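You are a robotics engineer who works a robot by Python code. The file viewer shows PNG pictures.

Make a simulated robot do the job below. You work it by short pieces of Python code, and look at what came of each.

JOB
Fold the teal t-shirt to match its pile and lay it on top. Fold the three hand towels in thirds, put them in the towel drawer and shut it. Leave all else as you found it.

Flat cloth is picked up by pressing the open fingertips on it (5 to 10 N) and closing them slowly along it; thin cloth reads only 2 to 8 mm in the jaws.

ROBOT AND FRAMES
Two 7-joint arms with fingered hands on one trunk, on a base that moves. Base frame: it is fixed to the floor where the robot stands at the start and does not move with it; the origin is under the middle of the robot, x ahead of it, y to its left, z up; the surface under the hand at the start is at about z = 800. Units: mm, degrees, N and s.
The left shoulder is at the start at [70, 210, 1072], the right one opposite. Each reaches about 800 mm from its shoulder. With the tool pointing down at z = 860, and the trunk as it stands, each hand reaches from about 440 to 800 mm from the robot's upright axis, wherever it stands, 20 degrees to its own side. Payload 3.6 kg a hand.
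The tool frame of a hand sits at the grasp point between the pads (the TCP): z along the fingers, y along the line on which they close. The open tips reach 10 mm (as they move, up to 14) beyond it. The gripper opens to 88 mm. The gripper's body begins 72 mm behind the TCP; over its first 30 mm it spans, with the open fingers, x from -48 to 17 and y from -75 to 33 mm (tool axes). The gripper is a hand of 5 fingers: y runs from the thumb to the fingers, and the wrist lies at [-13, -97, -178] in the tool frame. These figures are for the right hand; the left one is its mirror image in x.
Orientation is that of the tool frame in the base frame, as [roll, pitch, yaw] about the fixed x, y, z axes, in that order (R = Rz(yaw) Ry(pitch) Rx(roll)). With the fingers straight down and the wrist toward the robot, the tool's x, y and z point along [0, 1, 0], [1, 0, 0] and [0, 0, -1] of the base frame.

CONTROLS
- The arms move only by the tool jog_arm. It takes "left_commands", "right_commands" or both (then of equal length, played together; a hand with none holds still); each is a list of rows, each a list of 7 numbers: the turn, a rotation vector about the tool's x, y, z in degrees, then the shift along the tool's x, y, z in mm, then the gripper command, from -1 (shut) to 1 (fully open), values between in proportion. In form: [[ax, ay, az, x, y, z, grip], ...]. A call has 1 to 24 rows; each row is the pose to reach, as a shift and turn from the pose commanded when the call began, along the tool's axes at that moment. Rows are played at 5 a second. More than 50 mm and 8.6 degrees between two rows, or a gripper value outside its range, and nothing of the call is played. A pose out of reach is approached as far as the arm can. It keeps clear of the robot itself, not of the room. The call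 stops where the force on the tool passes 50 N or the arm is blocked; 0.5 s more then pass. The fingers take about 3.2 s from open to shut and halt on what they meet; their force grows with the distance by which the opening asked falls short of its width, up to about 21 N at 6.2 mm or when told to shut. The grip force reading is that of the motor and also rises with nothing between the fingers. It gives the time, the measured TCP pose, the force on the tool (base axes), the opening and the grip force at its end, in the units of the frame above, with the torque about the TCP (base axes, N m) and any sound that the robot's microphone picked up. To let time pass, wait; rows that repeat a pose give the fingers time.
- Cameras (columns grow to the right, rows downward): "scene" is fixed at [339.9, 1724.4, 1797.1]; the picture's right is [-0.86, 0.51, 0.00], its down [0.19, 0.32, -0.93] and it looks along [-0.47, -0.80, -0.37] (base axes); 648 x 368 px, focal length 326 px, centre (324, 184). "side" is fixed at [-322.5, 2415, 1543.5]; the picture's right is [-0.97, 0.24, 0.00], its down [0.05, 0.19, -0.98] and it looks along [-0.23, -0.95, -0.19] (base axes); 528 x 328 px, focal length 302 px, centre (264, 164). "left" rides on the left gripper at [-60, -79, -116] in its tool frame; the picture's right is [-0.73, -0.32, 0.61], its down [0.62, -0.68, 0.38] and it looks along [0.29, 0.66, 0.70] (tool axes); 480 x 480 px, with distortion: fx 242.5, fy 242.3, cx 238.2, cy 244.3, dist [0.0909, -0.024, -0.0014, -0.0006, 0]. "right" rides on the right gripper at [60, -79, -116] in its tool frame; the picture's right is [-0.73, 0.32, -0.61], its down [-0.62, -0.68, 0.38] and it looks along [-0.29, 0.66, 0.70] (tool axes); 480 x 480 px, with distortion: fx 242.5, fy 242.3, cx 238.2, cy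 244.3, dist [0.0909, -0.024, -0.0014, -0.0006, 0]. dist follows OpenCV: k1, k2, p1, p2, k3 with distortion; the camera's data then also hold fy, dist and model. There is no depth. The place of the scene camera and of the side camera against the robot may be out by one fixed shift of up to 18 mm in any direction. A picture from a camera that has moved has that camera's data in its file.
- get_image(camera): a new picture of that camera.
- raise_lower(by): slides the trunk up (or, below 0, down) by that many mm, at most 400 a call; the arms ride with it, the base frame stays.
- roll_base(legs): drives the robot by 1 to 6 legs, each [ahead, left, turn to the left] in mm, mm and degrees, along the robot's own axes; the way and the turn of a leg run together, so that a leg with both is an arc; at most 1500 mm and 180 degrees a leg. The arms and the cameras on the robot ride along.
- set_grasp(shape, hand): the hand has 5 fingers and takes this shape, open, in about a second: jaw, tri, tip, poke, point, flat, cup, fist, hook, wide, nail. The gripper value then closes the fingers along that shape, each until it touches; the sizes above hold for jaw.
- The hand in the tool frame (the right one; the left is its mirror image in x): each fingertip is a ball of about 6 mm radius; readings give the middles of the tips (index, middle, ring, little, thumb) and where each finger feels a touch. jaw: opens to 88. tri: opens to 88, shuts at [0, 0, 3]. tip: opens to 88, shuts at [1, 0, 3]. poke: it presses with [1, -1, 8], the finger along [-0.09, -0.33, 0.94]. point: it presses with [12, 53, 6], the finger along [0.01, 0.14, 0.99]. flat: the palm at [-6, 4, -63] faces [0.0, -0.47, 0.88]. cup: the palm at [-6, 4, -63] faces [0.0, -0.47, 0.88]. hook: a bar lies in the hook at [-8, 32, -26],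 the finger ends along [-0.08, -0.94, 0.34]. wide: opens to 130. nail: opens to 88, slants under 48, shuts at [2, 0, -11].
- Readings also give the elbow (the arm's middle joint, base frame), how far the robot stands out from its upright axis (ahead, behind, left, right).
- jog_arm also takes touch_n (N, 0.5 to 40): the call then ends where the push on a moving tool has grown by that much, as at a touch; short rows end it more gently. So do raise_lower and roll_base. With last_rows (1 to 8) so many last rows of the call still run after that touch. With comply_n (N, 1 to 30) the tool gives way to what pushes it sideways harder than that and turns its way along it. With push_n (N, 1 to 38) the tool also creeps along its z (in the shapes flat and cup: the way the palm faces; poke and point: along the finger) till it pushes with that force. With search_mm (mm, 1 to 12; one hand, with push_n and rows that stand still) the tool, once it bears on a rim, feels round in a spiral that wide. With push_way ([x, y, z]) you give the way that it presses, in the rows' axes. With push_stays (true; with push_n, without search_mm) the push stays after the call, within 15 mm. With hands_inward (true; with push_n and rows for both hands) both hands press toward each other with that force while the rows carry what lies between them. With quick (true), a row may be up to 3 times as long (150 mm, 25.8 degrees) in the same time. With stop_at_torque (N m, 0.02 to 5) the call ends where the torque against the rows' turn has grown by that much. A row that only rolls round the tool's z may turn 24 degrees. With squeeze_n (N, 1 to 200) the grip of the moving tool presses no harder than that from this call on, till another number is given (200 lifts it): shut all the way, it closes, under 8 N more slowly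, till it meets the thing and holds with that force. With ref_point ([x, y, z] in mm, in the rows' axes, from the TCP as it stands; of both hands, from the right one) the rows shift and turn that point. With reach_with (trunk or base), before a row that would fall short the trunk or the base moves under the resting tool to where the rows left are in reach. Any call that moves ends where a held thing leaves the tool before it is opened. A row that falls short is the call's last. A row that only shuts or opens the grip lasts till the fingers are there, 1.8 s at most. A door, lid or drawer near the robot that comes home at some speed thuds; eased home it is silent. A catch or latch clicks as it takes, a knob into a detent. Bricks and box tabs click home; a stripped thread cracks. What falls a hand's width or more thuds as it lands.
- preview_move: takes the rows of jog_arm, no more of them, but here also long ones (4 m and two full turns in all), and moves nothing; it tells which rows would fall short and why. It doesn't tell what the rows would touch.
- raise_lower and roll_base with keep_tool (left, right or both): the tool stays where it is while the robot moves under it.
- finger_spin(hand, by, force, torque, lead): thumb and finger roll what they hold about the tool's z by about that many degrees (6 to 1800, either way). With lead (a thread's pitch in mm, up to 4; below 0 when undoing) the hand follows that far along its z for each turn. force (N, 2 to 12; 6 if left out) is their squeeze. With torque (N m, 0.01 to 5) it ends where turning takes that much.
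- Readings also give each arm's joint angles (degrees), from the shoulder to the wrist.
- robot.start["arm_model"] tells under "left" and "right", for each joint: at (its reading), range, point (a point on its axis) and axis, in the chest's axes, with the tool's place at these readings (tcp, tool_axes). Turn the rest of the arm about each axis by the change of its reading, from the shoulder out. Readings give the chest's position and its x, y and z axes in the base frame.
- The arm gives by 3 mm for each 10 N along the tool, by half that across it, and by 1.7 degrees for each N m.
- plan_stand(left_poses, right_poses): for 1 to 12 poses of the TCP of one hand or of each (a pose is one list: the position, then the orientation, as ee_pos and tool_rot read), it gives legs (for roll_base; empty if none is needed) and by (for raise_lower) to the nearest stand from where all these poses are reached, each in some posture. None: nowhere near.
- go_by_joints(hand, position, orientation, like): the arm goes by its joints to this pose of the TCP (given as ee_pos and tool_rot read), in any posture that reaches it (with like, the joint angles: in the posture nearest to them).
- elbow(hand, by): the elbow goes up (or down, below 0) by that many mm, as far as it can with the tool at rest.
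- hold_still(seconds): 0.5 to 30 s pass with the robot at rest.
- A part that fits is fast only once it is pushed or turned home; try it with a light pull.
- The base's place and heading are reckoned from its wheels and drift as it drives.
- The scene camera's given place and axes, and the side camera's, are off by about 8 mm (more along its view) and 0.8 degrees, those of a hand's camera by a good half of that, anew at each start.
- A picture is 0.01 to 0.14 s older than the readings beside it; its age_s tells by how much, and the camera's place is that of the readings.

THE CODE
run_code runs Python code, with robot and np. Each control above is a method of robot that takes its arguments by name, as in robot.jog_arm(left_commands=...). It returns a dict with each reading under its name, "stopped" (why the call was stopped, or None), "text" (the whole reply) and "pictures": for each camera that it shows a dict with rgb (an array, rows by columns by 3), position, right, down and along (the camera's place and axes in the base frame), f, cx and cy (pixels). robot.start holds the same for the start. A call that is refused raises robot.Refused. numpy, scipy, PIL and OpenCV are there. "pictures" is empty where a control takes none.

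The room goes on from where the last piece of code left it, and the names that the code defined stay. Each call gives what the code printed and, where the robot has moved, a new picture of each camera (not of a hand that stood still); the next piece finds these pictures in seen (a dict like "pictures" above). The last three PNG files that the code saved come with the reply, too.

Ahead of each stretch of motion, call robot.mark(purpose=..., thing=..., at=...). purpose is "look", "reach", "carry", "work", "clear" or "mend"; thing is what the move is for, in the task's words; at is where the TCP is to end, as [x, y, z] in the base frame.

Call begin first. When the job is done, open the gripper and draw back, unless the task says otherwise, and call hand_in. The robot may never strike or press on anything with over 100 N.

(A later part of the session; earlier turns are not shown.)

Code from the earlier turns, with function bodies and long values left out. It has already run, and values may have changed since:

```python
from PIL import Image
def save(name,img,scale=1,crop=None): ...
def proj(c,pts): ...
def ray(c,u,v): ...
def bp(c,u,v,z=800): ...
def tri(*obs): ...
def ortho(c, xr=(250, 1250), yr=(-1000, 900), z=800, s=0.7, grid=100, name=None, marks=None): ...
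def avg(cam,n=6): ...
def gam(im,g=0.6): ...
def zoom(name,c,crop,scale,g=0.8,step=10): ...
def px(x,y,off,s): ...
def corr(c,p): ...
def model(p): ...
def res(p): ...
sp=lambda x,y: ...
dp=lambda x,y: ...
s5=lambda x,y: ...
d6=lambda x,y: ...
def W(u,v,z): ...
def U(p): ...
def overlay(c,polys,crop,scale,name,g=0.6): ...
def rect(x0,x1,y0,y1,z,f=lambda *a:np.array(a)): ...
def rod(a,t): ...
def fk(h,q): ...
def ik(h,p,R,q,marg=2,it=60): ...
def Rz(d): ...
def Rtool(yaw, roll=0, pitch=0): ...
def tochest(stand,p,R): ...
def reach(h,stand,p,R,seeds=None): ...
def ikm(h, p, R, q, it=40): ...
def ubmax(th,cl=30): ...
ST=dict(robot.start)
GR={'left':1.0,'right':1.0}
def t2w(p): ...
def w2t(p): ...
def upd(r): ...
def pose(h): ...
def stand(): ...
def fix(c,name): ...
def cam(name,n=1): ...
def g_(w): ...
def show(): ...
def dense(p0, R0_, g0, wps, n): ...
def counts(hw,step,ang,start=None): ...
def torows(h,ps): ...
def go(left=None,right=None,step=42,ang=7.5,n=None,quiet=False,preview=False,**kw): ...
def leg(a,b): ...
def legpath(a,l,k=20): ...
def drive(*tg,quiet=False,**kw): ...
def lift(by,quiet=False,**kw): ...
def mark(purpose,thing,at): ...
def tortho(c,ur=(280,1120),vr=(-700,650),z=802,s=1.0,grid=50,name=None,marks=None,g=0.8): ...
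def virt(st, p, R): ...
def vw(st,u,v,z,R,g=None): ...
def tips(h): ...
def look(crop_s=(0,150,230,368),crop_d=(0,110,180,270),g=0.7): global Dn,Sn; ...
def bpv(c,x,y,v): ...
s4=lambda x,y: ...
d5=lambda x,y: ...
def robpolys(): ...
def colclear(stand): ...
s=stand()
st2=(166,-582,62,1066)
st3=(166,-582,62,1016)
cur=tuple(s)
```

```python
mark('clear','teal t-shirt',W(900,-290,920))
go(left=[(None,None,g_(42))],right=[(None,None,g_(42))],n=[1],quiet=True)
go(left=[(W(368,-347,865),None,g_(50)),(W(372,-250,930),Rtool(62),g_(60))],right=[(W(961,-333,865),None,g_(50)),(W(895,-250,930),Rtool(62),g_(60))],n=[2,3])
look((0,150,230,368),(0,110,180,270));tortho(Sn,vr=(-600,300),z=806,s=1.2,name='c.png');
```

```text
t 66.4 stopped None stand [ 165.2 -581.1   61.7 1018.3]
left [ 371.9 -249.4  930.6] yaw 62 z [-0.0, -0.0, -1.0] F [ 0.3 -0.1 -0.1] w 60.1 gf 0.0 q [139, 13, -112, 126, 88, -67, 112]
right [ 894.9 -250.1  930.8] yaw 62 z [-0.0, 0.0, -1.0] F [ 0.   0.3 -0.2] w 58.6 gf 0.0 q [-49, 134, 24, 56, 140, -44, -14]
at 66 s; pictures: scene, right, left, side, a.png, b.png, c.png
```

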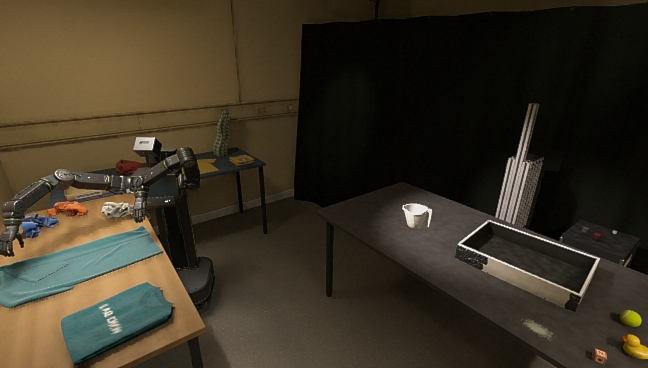

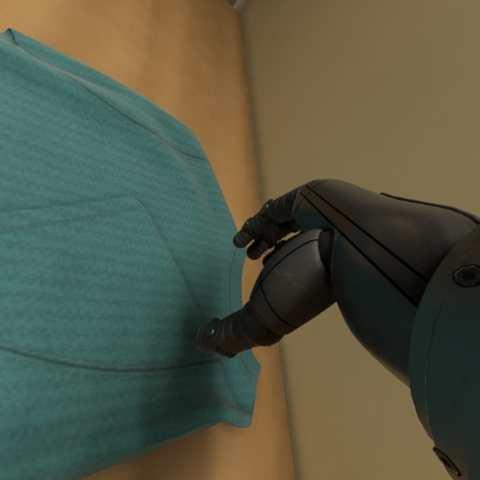

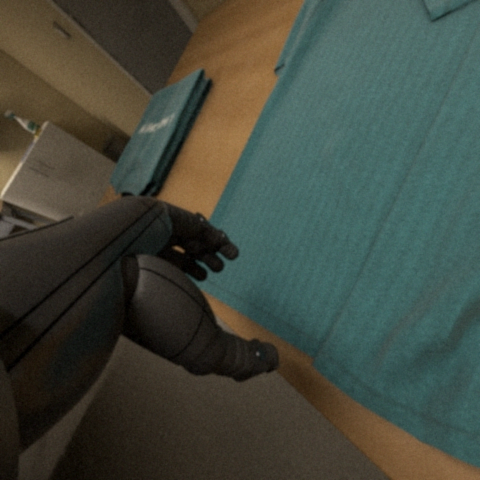

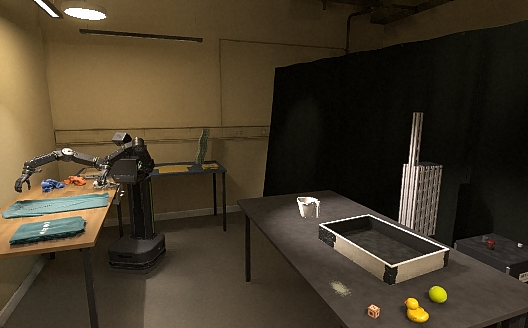

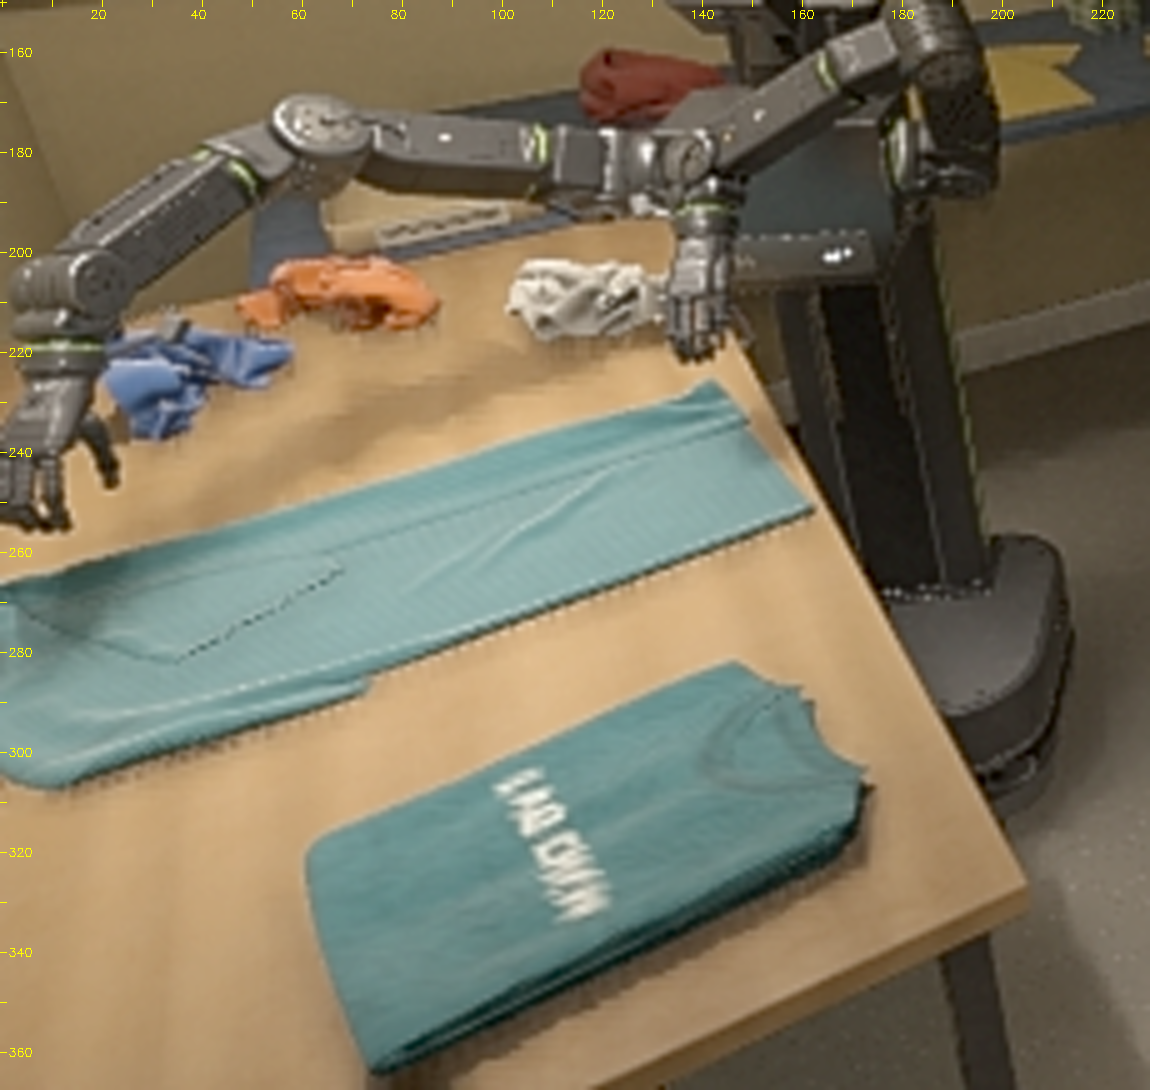

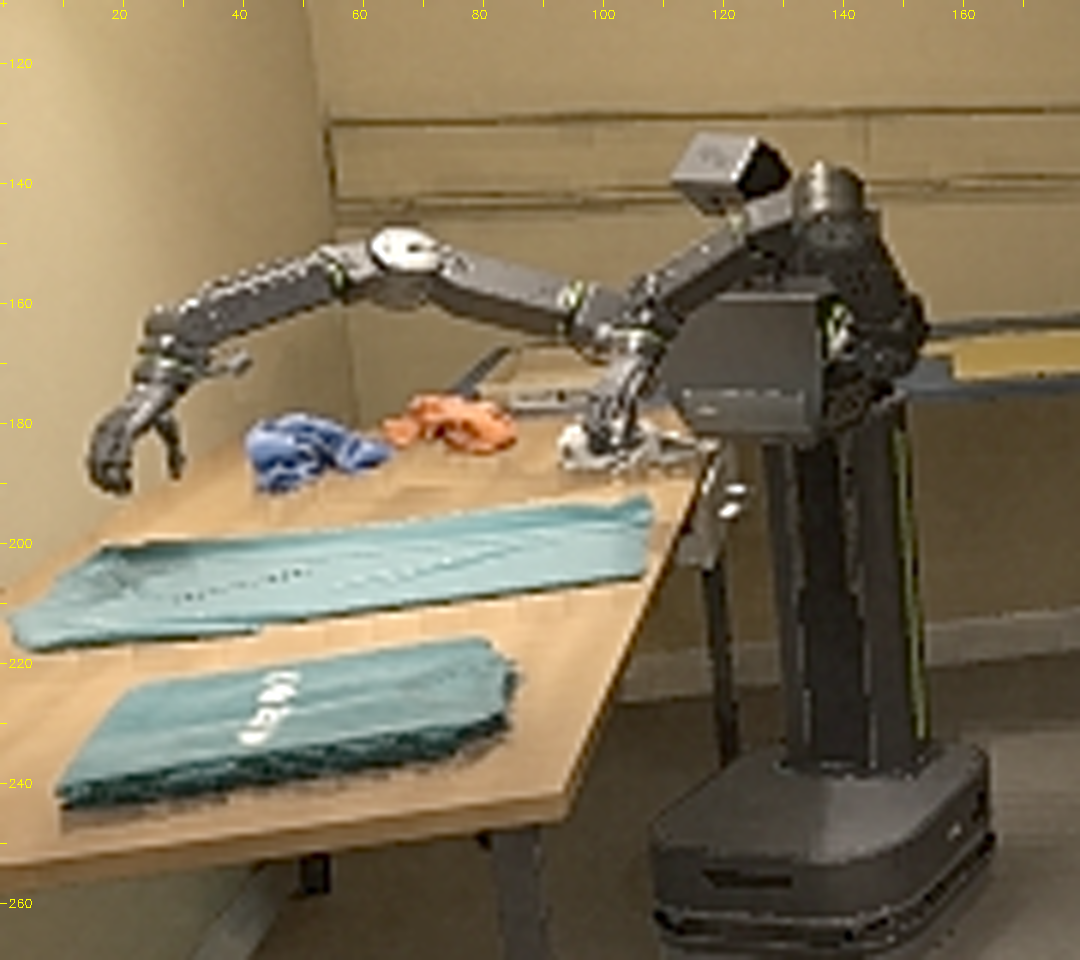

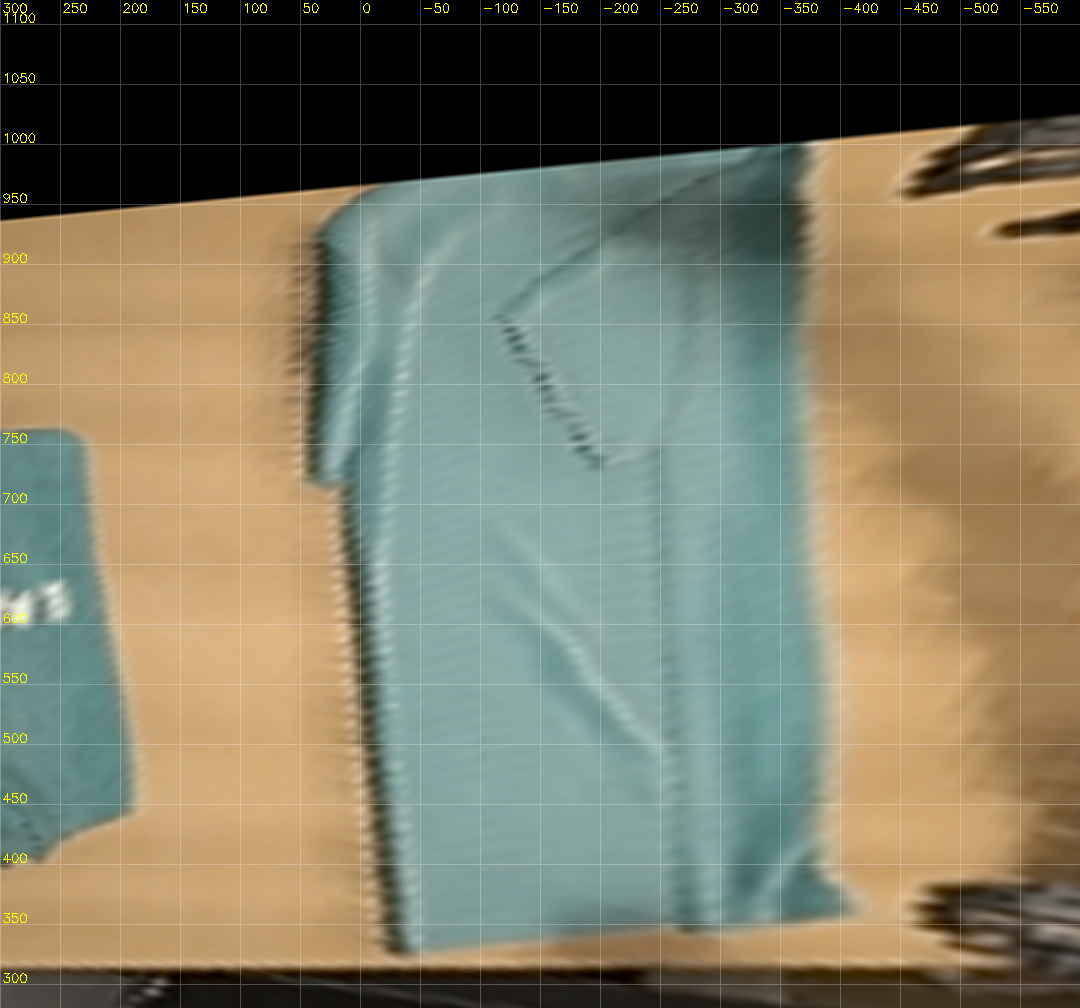

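```python
L1=cam('left',3);R1=cam('right',2)
def mosaic(cs,name,**kw):
    ims=[tortho(c,**kw) for c in cs];Image.fromarray(np.hstack(ims)).save(name)
tortho(L1,ur=(280,800),vr=(-480,320),z=804,s=1.5,name='a.png');tortho(R1,ur=(600,1120),vr=(-480,320),z=804,s=1.5,name='b.png');
```

```text
at 66 s; pictures: a.png, b.png
```

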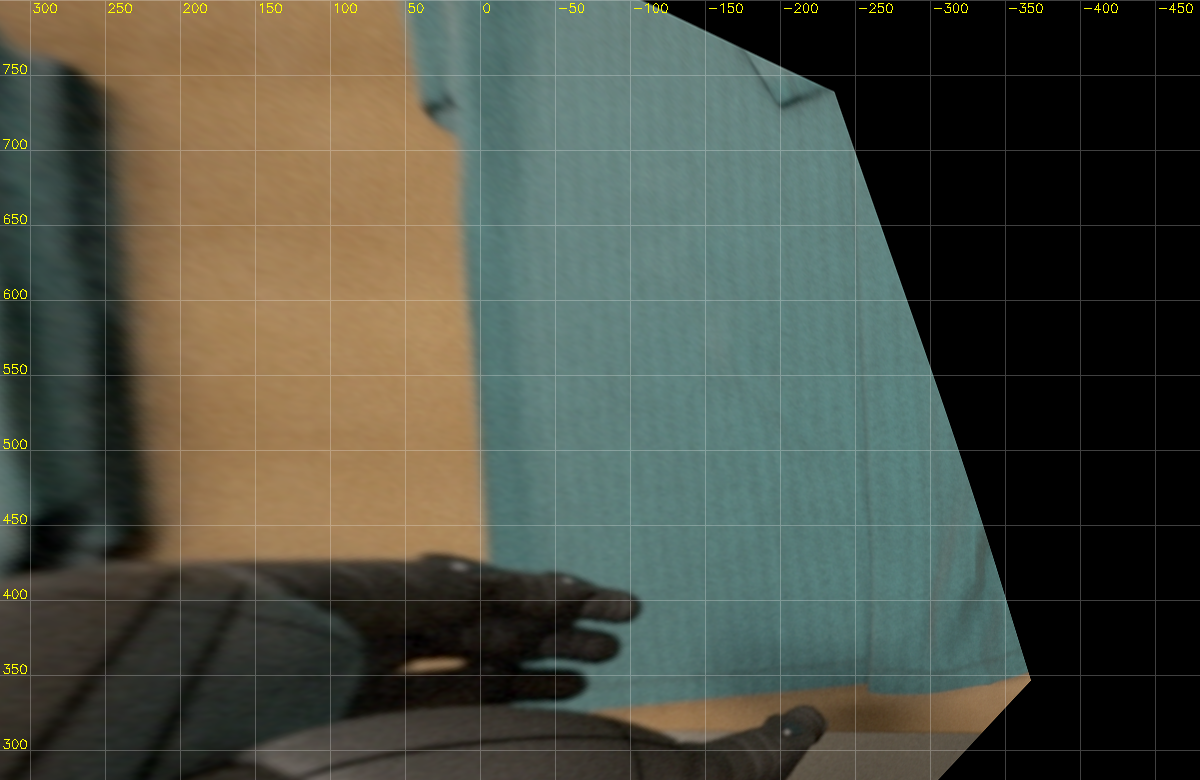

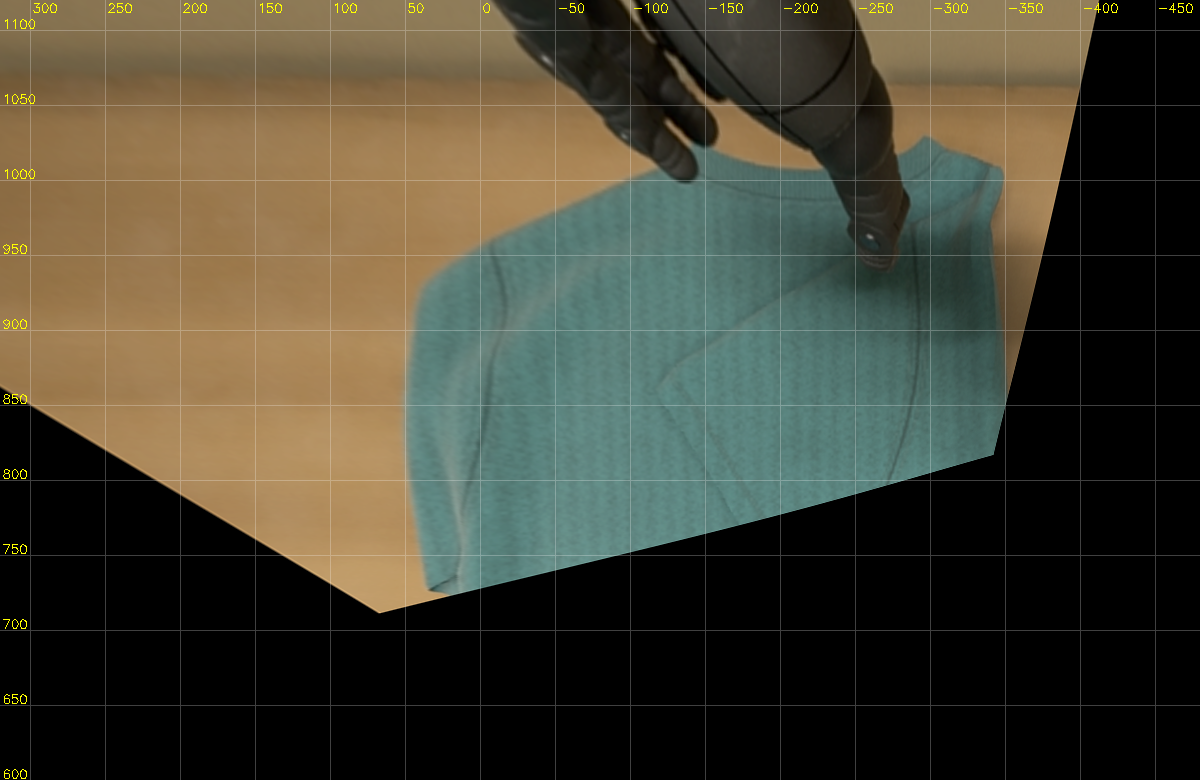

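```python
st4=(190,-405,70,1018);s=stand()
print([colclear(a) for a in legpath(s,leg(s,st4),6)])
go(left=[vw(st4,357,-32,860,Rtool(70)),vw(st4,357,-32,808,Rtool(70)),vw(st4,357,-95,860,Rtool(70)),vw(st4,360,-150,822,Rtool(66))],right=[vw(st4,890,23,860,Rtool(72)),vw(st4,890,23,808,Rtool(72)),vw(st4,890,-75,885,Rtool(72)),vw(st4,890,-150,825,Rtool(72))],preview=True);
```

```text
[(76, 47), (68, 53), (60, 59), (53, 63), (47, 74), (42, 95), (37, 121)]
10 every row is in reach
left fingertips at the last pose, as now bent (base frame): [[432.0, -285.0, 818.0], [420.0, -279.0, 819.0], [408.0, -272.0, 822.0], [396.0, -269.0, 832.0], [397.0, -347.0, 818.0]]
right fingertips at the last pose, as now bent (base frame): [[950.0, -296.0, 822.0], [963.0, -300.0, 822.0], [976.0, -305.0, 825.0], [989.0, -308.0, 836.0], [930.0, -366.0, 822.0]]
at 66 s; pictures: scene, side
```

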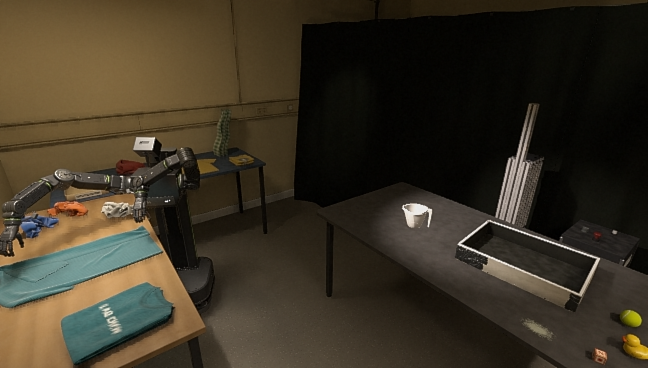

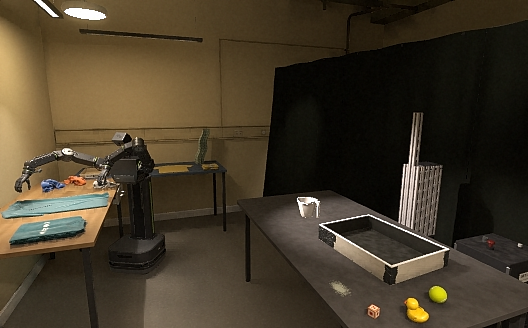

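```python
mark('reach','teal t-shirt',W(890,23,850))
drive(st4[:3],quiet=True)
go(left=[(W(358,-32,850),Rtool(70),g_(34))],right=[(W(890,22,850),Rtool(72),g_(44))],n=[5])
L1=cam('left',3);R1=cam('right',2)
print(U(tips('left')),U(tips('right')))
tortho(R1,ur=(680,1080),vr=(-250,250),z=806,s=2,name='a.png',marks=list(U(tips('right'))));tortho(L1,ur=(280,600),vr=(-250,250),z=805,s=2,name='b.png',marks=list(U(tips('left'))));
```

```text
t 70.0 stopped None stand [ 193.9 -404.    69.9 1018.1]
left [357.9 -33.1 850.5] yaw 70 z [-0.0, 0.0, -1.0] F [0.4 0.2 0.1] w 31.1 gf 0.1 q [130, 6, -120, 126, 74, -64, 123]
right [890.   20.6 850.3] yaw 72 z [0.0, -0.0, -1.0] F [ 0.4 -0.   0.5] w 43.9 gf 0.0 q [-61, 129, 30, 53, 142, -38, -23]
[[369.6 -15.1 847.5]
 [357.7  -9.6 847.3]
 [344.1  -2.2 850.4]
 [332.9   3.4 860.8]
 [351.3 -52.6 848.2]] [[893.6  47.7 847.4]
 [907.6  44.4 847.2]
 [921.   41.7 849.9]
 [933.1  37.7 861.9]
 [880.9  -7.3 848.4]]
at 70 s; pictures: scene, right, left, side, a.png, b.png
```

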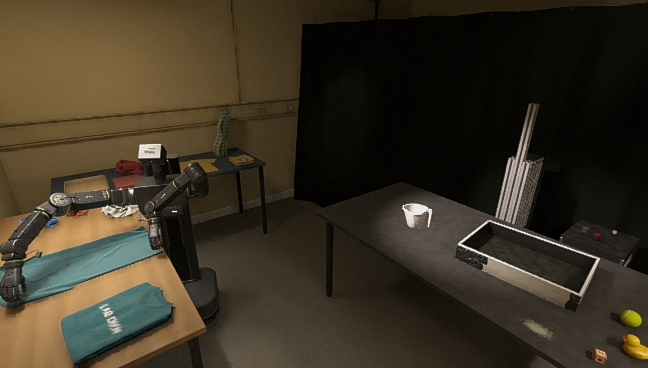

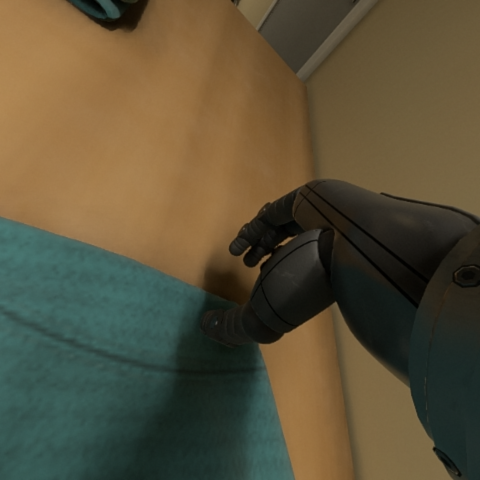

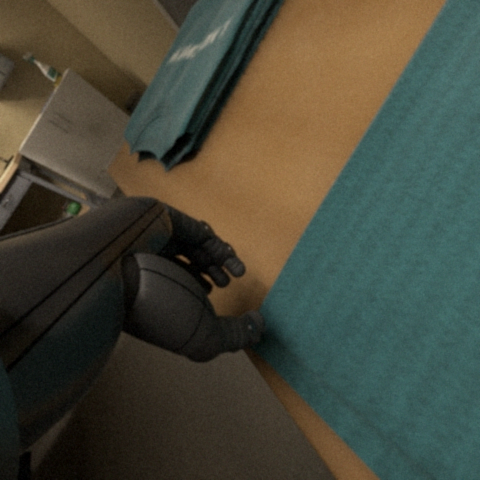

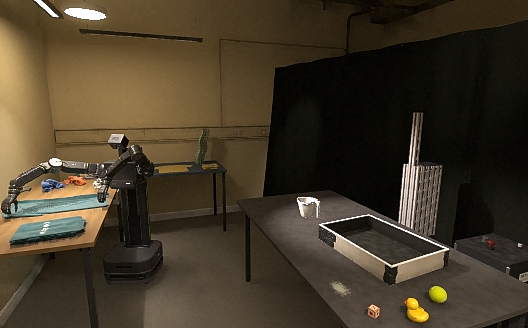

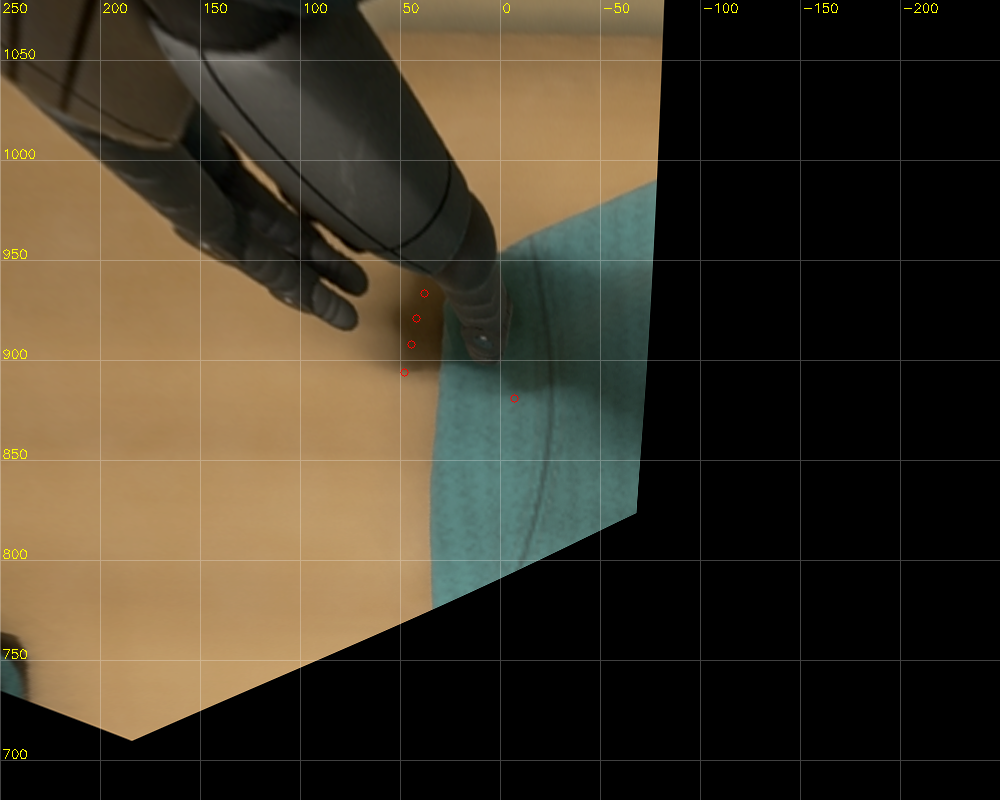

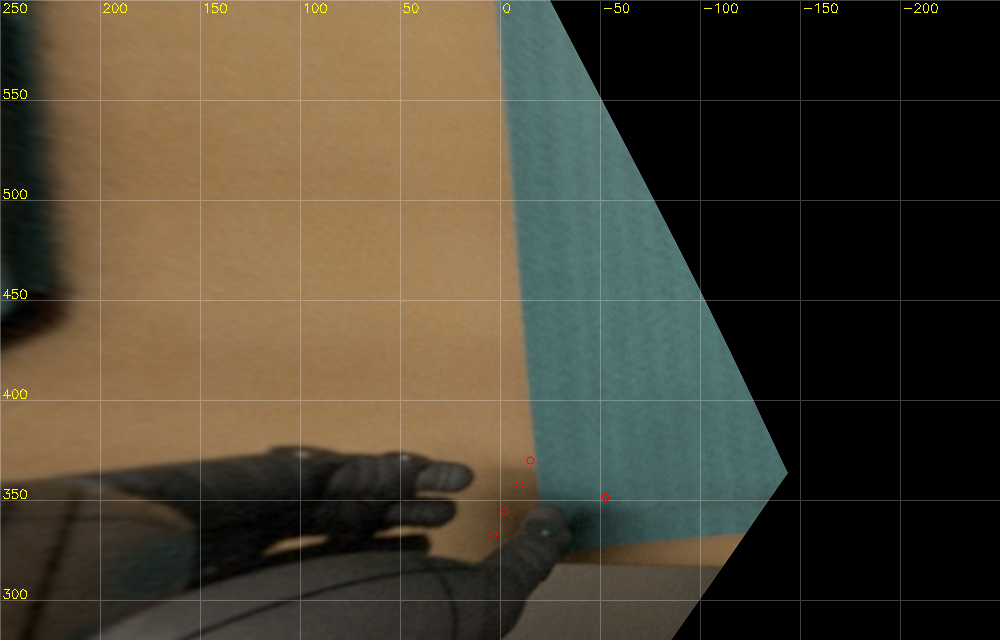

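```python
def pinch(hs,still=None,force=7,wend=8,quiet=False):
    # press, then close slowly; still[h]: -1 thumb stays, +1 fingers stay, 0 both move
    still=still or {}
    go(**{h:[(None,None,None)] for h in hs},n=[3],push_n=force,quiet=True)
    print('pressed',{h:(U(pose(h)[0]).round(1).tolist(),ST[h+'_force'][2]) for h in hs})
    k=int(np.ceil(max((GR[h]+1)*44-14 for h in hs)/4.5));wp={}
    for h in hs:
        p,R=pose(h);w=(GR[h]+1)*44;y=R[:,1].copy();y[2]=0;s=still.get(h,0)
        wp[h]=[(p+y*s*(w-14)/2,None,g_(14)),(p+y*s*(w-wend)/2,None,-1),(None,None,-1)]
    return go(**wp,n=[k,1,3],push_n=force,quiet=quiet)
mark('reach','teal t-shirt',W(890,14,812))
go(left=[(W(358,-34,817),None,g_(36))],right=[(W(890,14,821),None,None)],n=[2],quiet=True)
mark('work','teal t-shirt',W(885,-5,812))
r=pinch(['left','right'],{'left':-1,'right':-1});print(ST['left_fingertips'],ST['right_fingertips'])
```

```text
pressed {'left': ([358.3, -34.1, 811.4], 4.2), 'right': ([890.1, 14.8, 814.0], 1.5)}
t 75.2 stopped None stand [ 193.8 -404.    70.  1018.5]
left [352.3 -46.1 809.8] yaw 70 z [0.0, 0.01, -1.0] F [-1.   3.3 10. ] w 2.8 gf 21.8 q [124, 3, -122, 127, 66, -68, 130]
right [883.   -1.5 810.3] yaw 72 z [0.0, 0.01, -1.0] F [-1.7  1.1  7.8] w 7.7 gf 20.8 q [-62, 124, 28, 61, 139, -32, -23]
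[[-8.1, 7.5, 2.8], [9.3, 5.0, 2.4], [23.5, 3.0, 0.7], [35.5, 5.2, -9.6], [-2.7, 0.5, -0.5]] [[3.0, 12.0, 2.6], [-9.0, 9.8, 3.5], [-24.0, 5.2, -0.3], [-35.5, 6.1, -9.5], [0.9, 0.5, -1.7]]
at 75 s; pictures: scene, right, left, side
```

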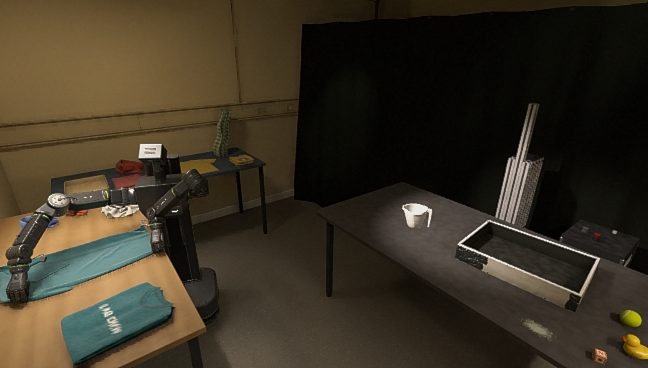

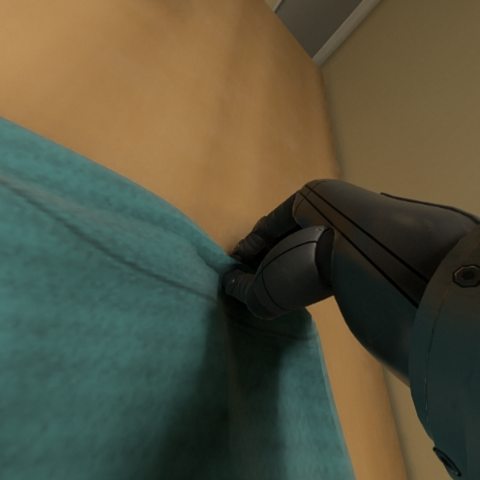

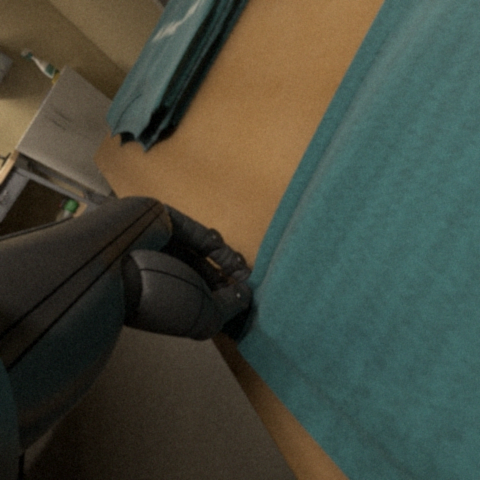

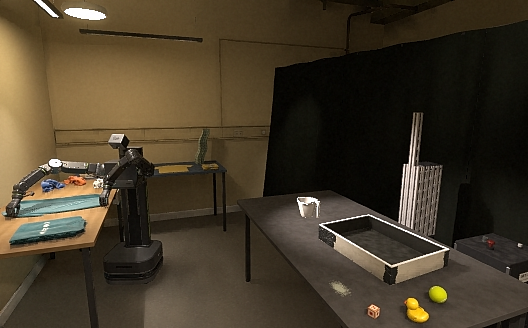

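```python
mark('work','teal t-shirt',W(886,-132,828))
go(left=[(W(352,-56,836),None,None),(W(353,-85,856),None,None),(W(356,-120,850),None,None),(W(359,-142,827),None,None)],right=[(W(883,-14,842),None,None),(W(884,-55,870),None,None),(W(886,-105,862),None,None),(W(888,-133,832),None,None)],n=[2,2,2,2])
look((0,180,230,368),(0,140,180,270));tortho(Sn,vr=(-600,300),z=810,s=1.2,name='c.png',marks=[U(pose('left')[0]),U(pose('right')[0])]);
```

```text
t 77.8 stopped None stand [ 193.9 -404.    69.9 1017.4]
left [ 359.6 -142.5  824.5] yaw 70 z [-0.0, 0.0, -1.0] F [ 0.6 -0.1 -0.8] w 0.0 gf 20.9 q [122, -7, -108, 132, 74, -81, 141]
right [ 889.1 -134.1  829.2] yaw 72 z [0.0, -0.0, -1.0] F [0.4 0.5 0.4] w 4.1 gf 20.9 q [-12, 104, -5, 83, 116, -38, -16]
at 78 s; pictures: scene, right, left, side, a.png, b.png, c.png
```

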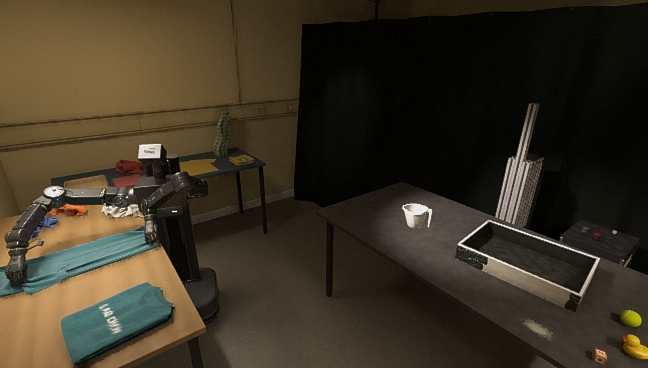

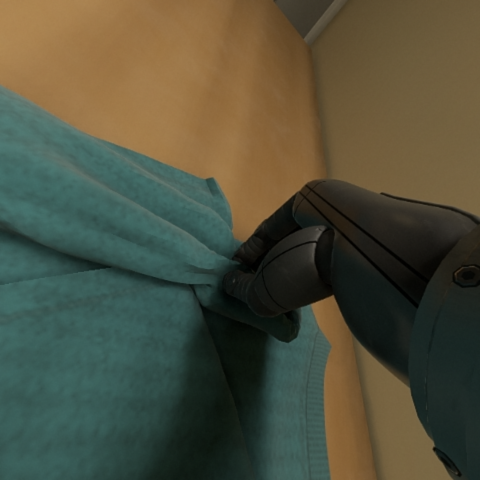

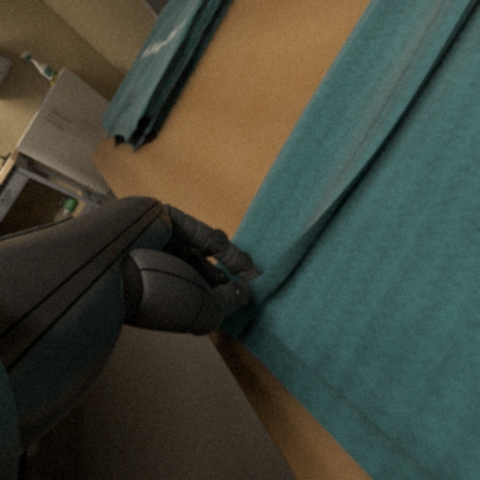

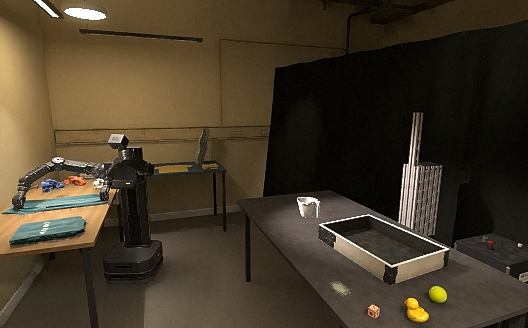

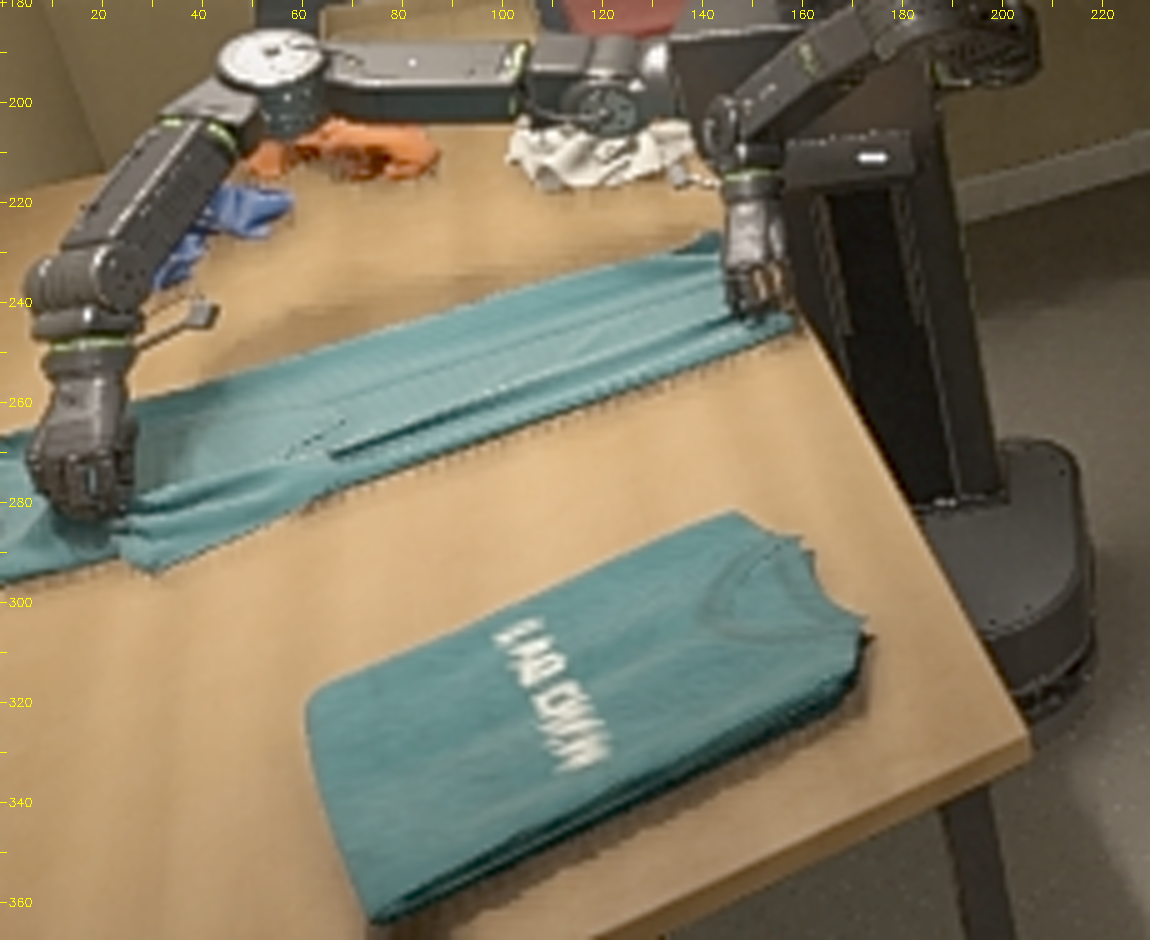

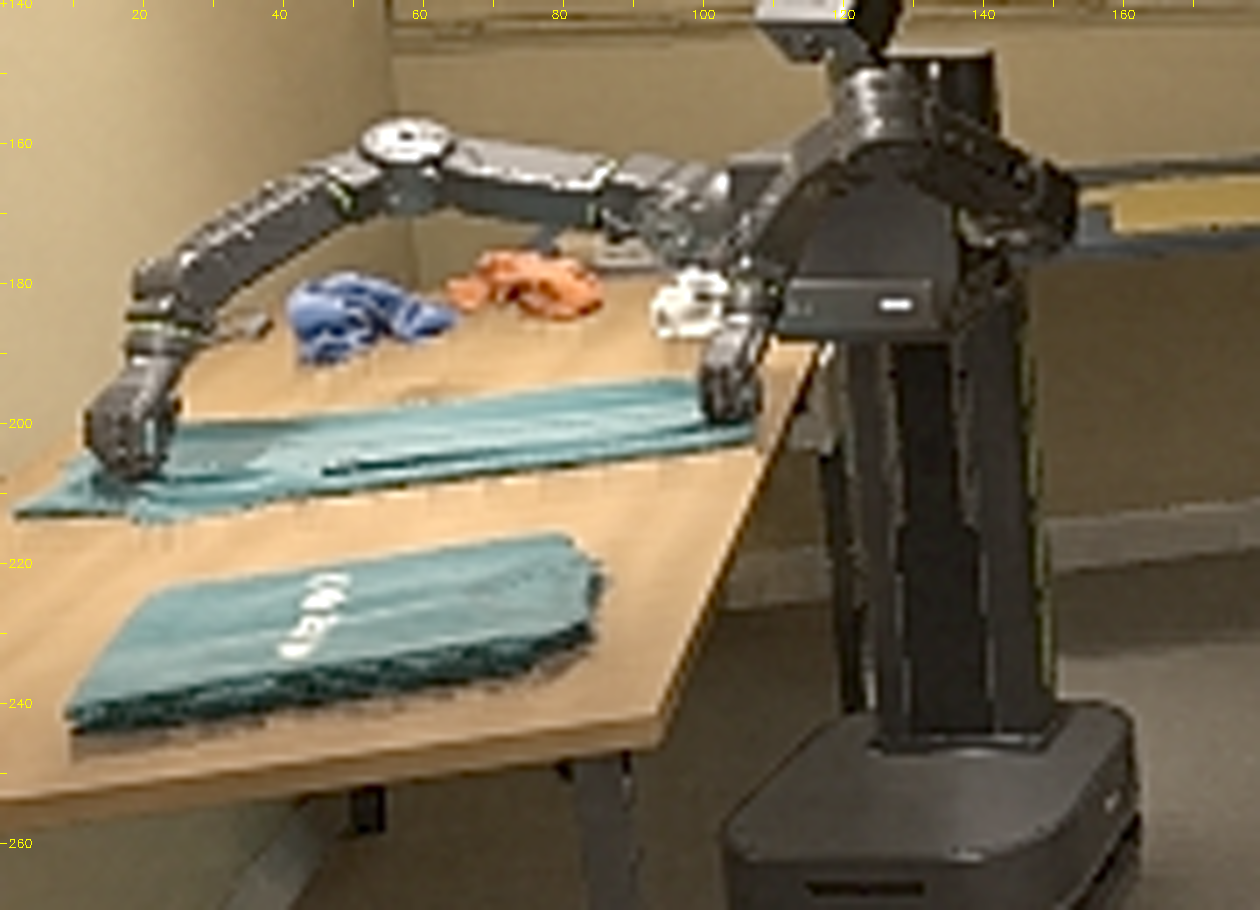

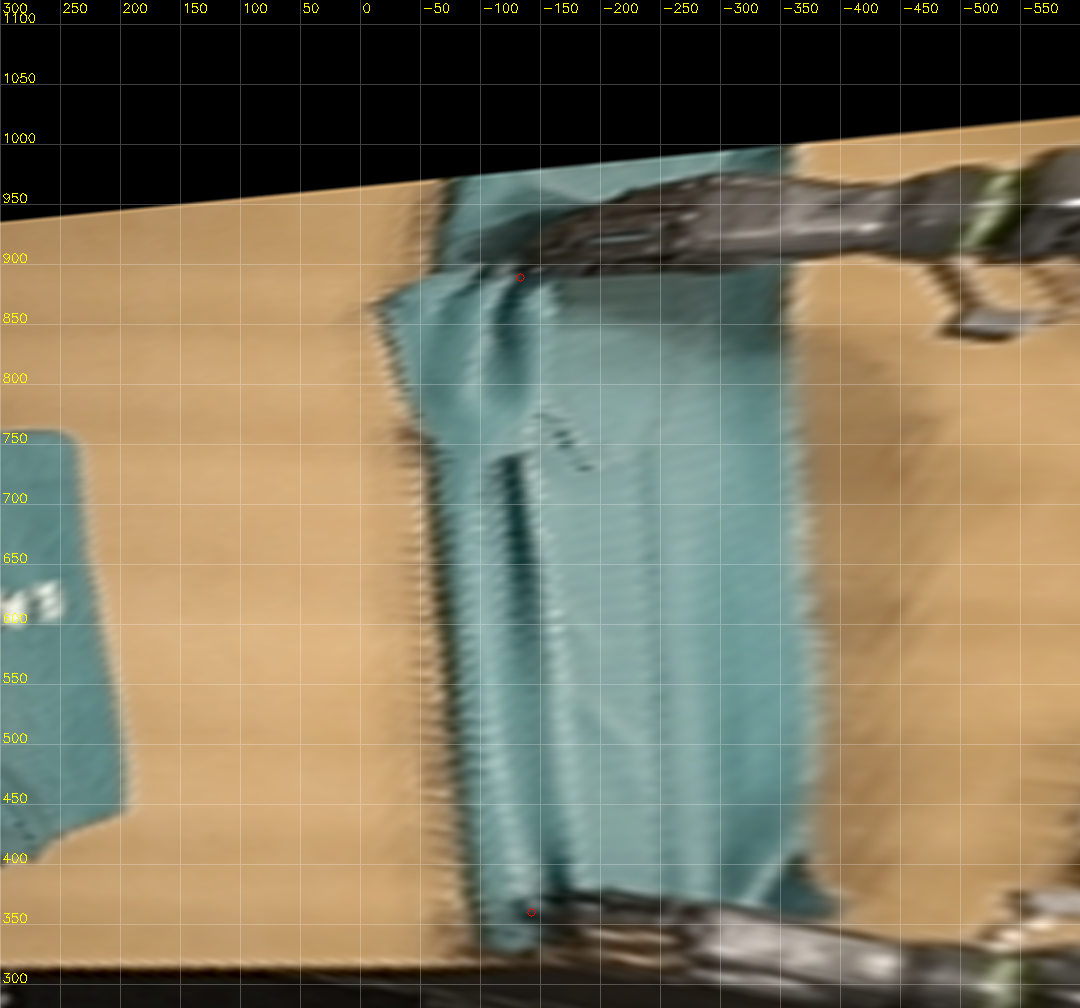

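```python
mark('work','teal t-shirt',W(888,-182,830))
s=stand();drive((s[0],s[1]-47,s[2]))
look((0,180,230,368),(0,140,180,270));tortho(Sn,vr=(-600,300),z=810,s=1.2,name='a.png',marks=[U(pose('left')[0]),U(pose('right')[0])]);
L1=cam('left',3);R1=cam('right',2)
tortho(R1,ur=(680,1080),vr=(-400,100),z=808,s=2,name='c.png',marks=list(U(tips('right'))));tortho(L1,ur=(280,600),vr=(-400,100),z=808,s=2,name='b.png',marks=list(U(tips('left'))));
```

```text
t 79.7 stopped None stand [ 190.2 -448.6   70.2 1017.4]
left [ 359.6 -190.6  824.9] yaw 70 z [0.0, 0.01, -1.0] F [ 0.4  0.1 -0.1] w 0.0 gf 21.3 q [122, -7, -108, 132, 74, -81, 141]
right [ 888.8 -181.7  829. ] yaw 72 z [0.0, 0.0, -1.0] F [ 0.1 -0.   0. ] w 4.1 gf 20.8 q [-13, 104, -5, 83, 116, -38, -16]
at 80 s; pictures: scene, right, left, side, a.png, c.png, b.png
```

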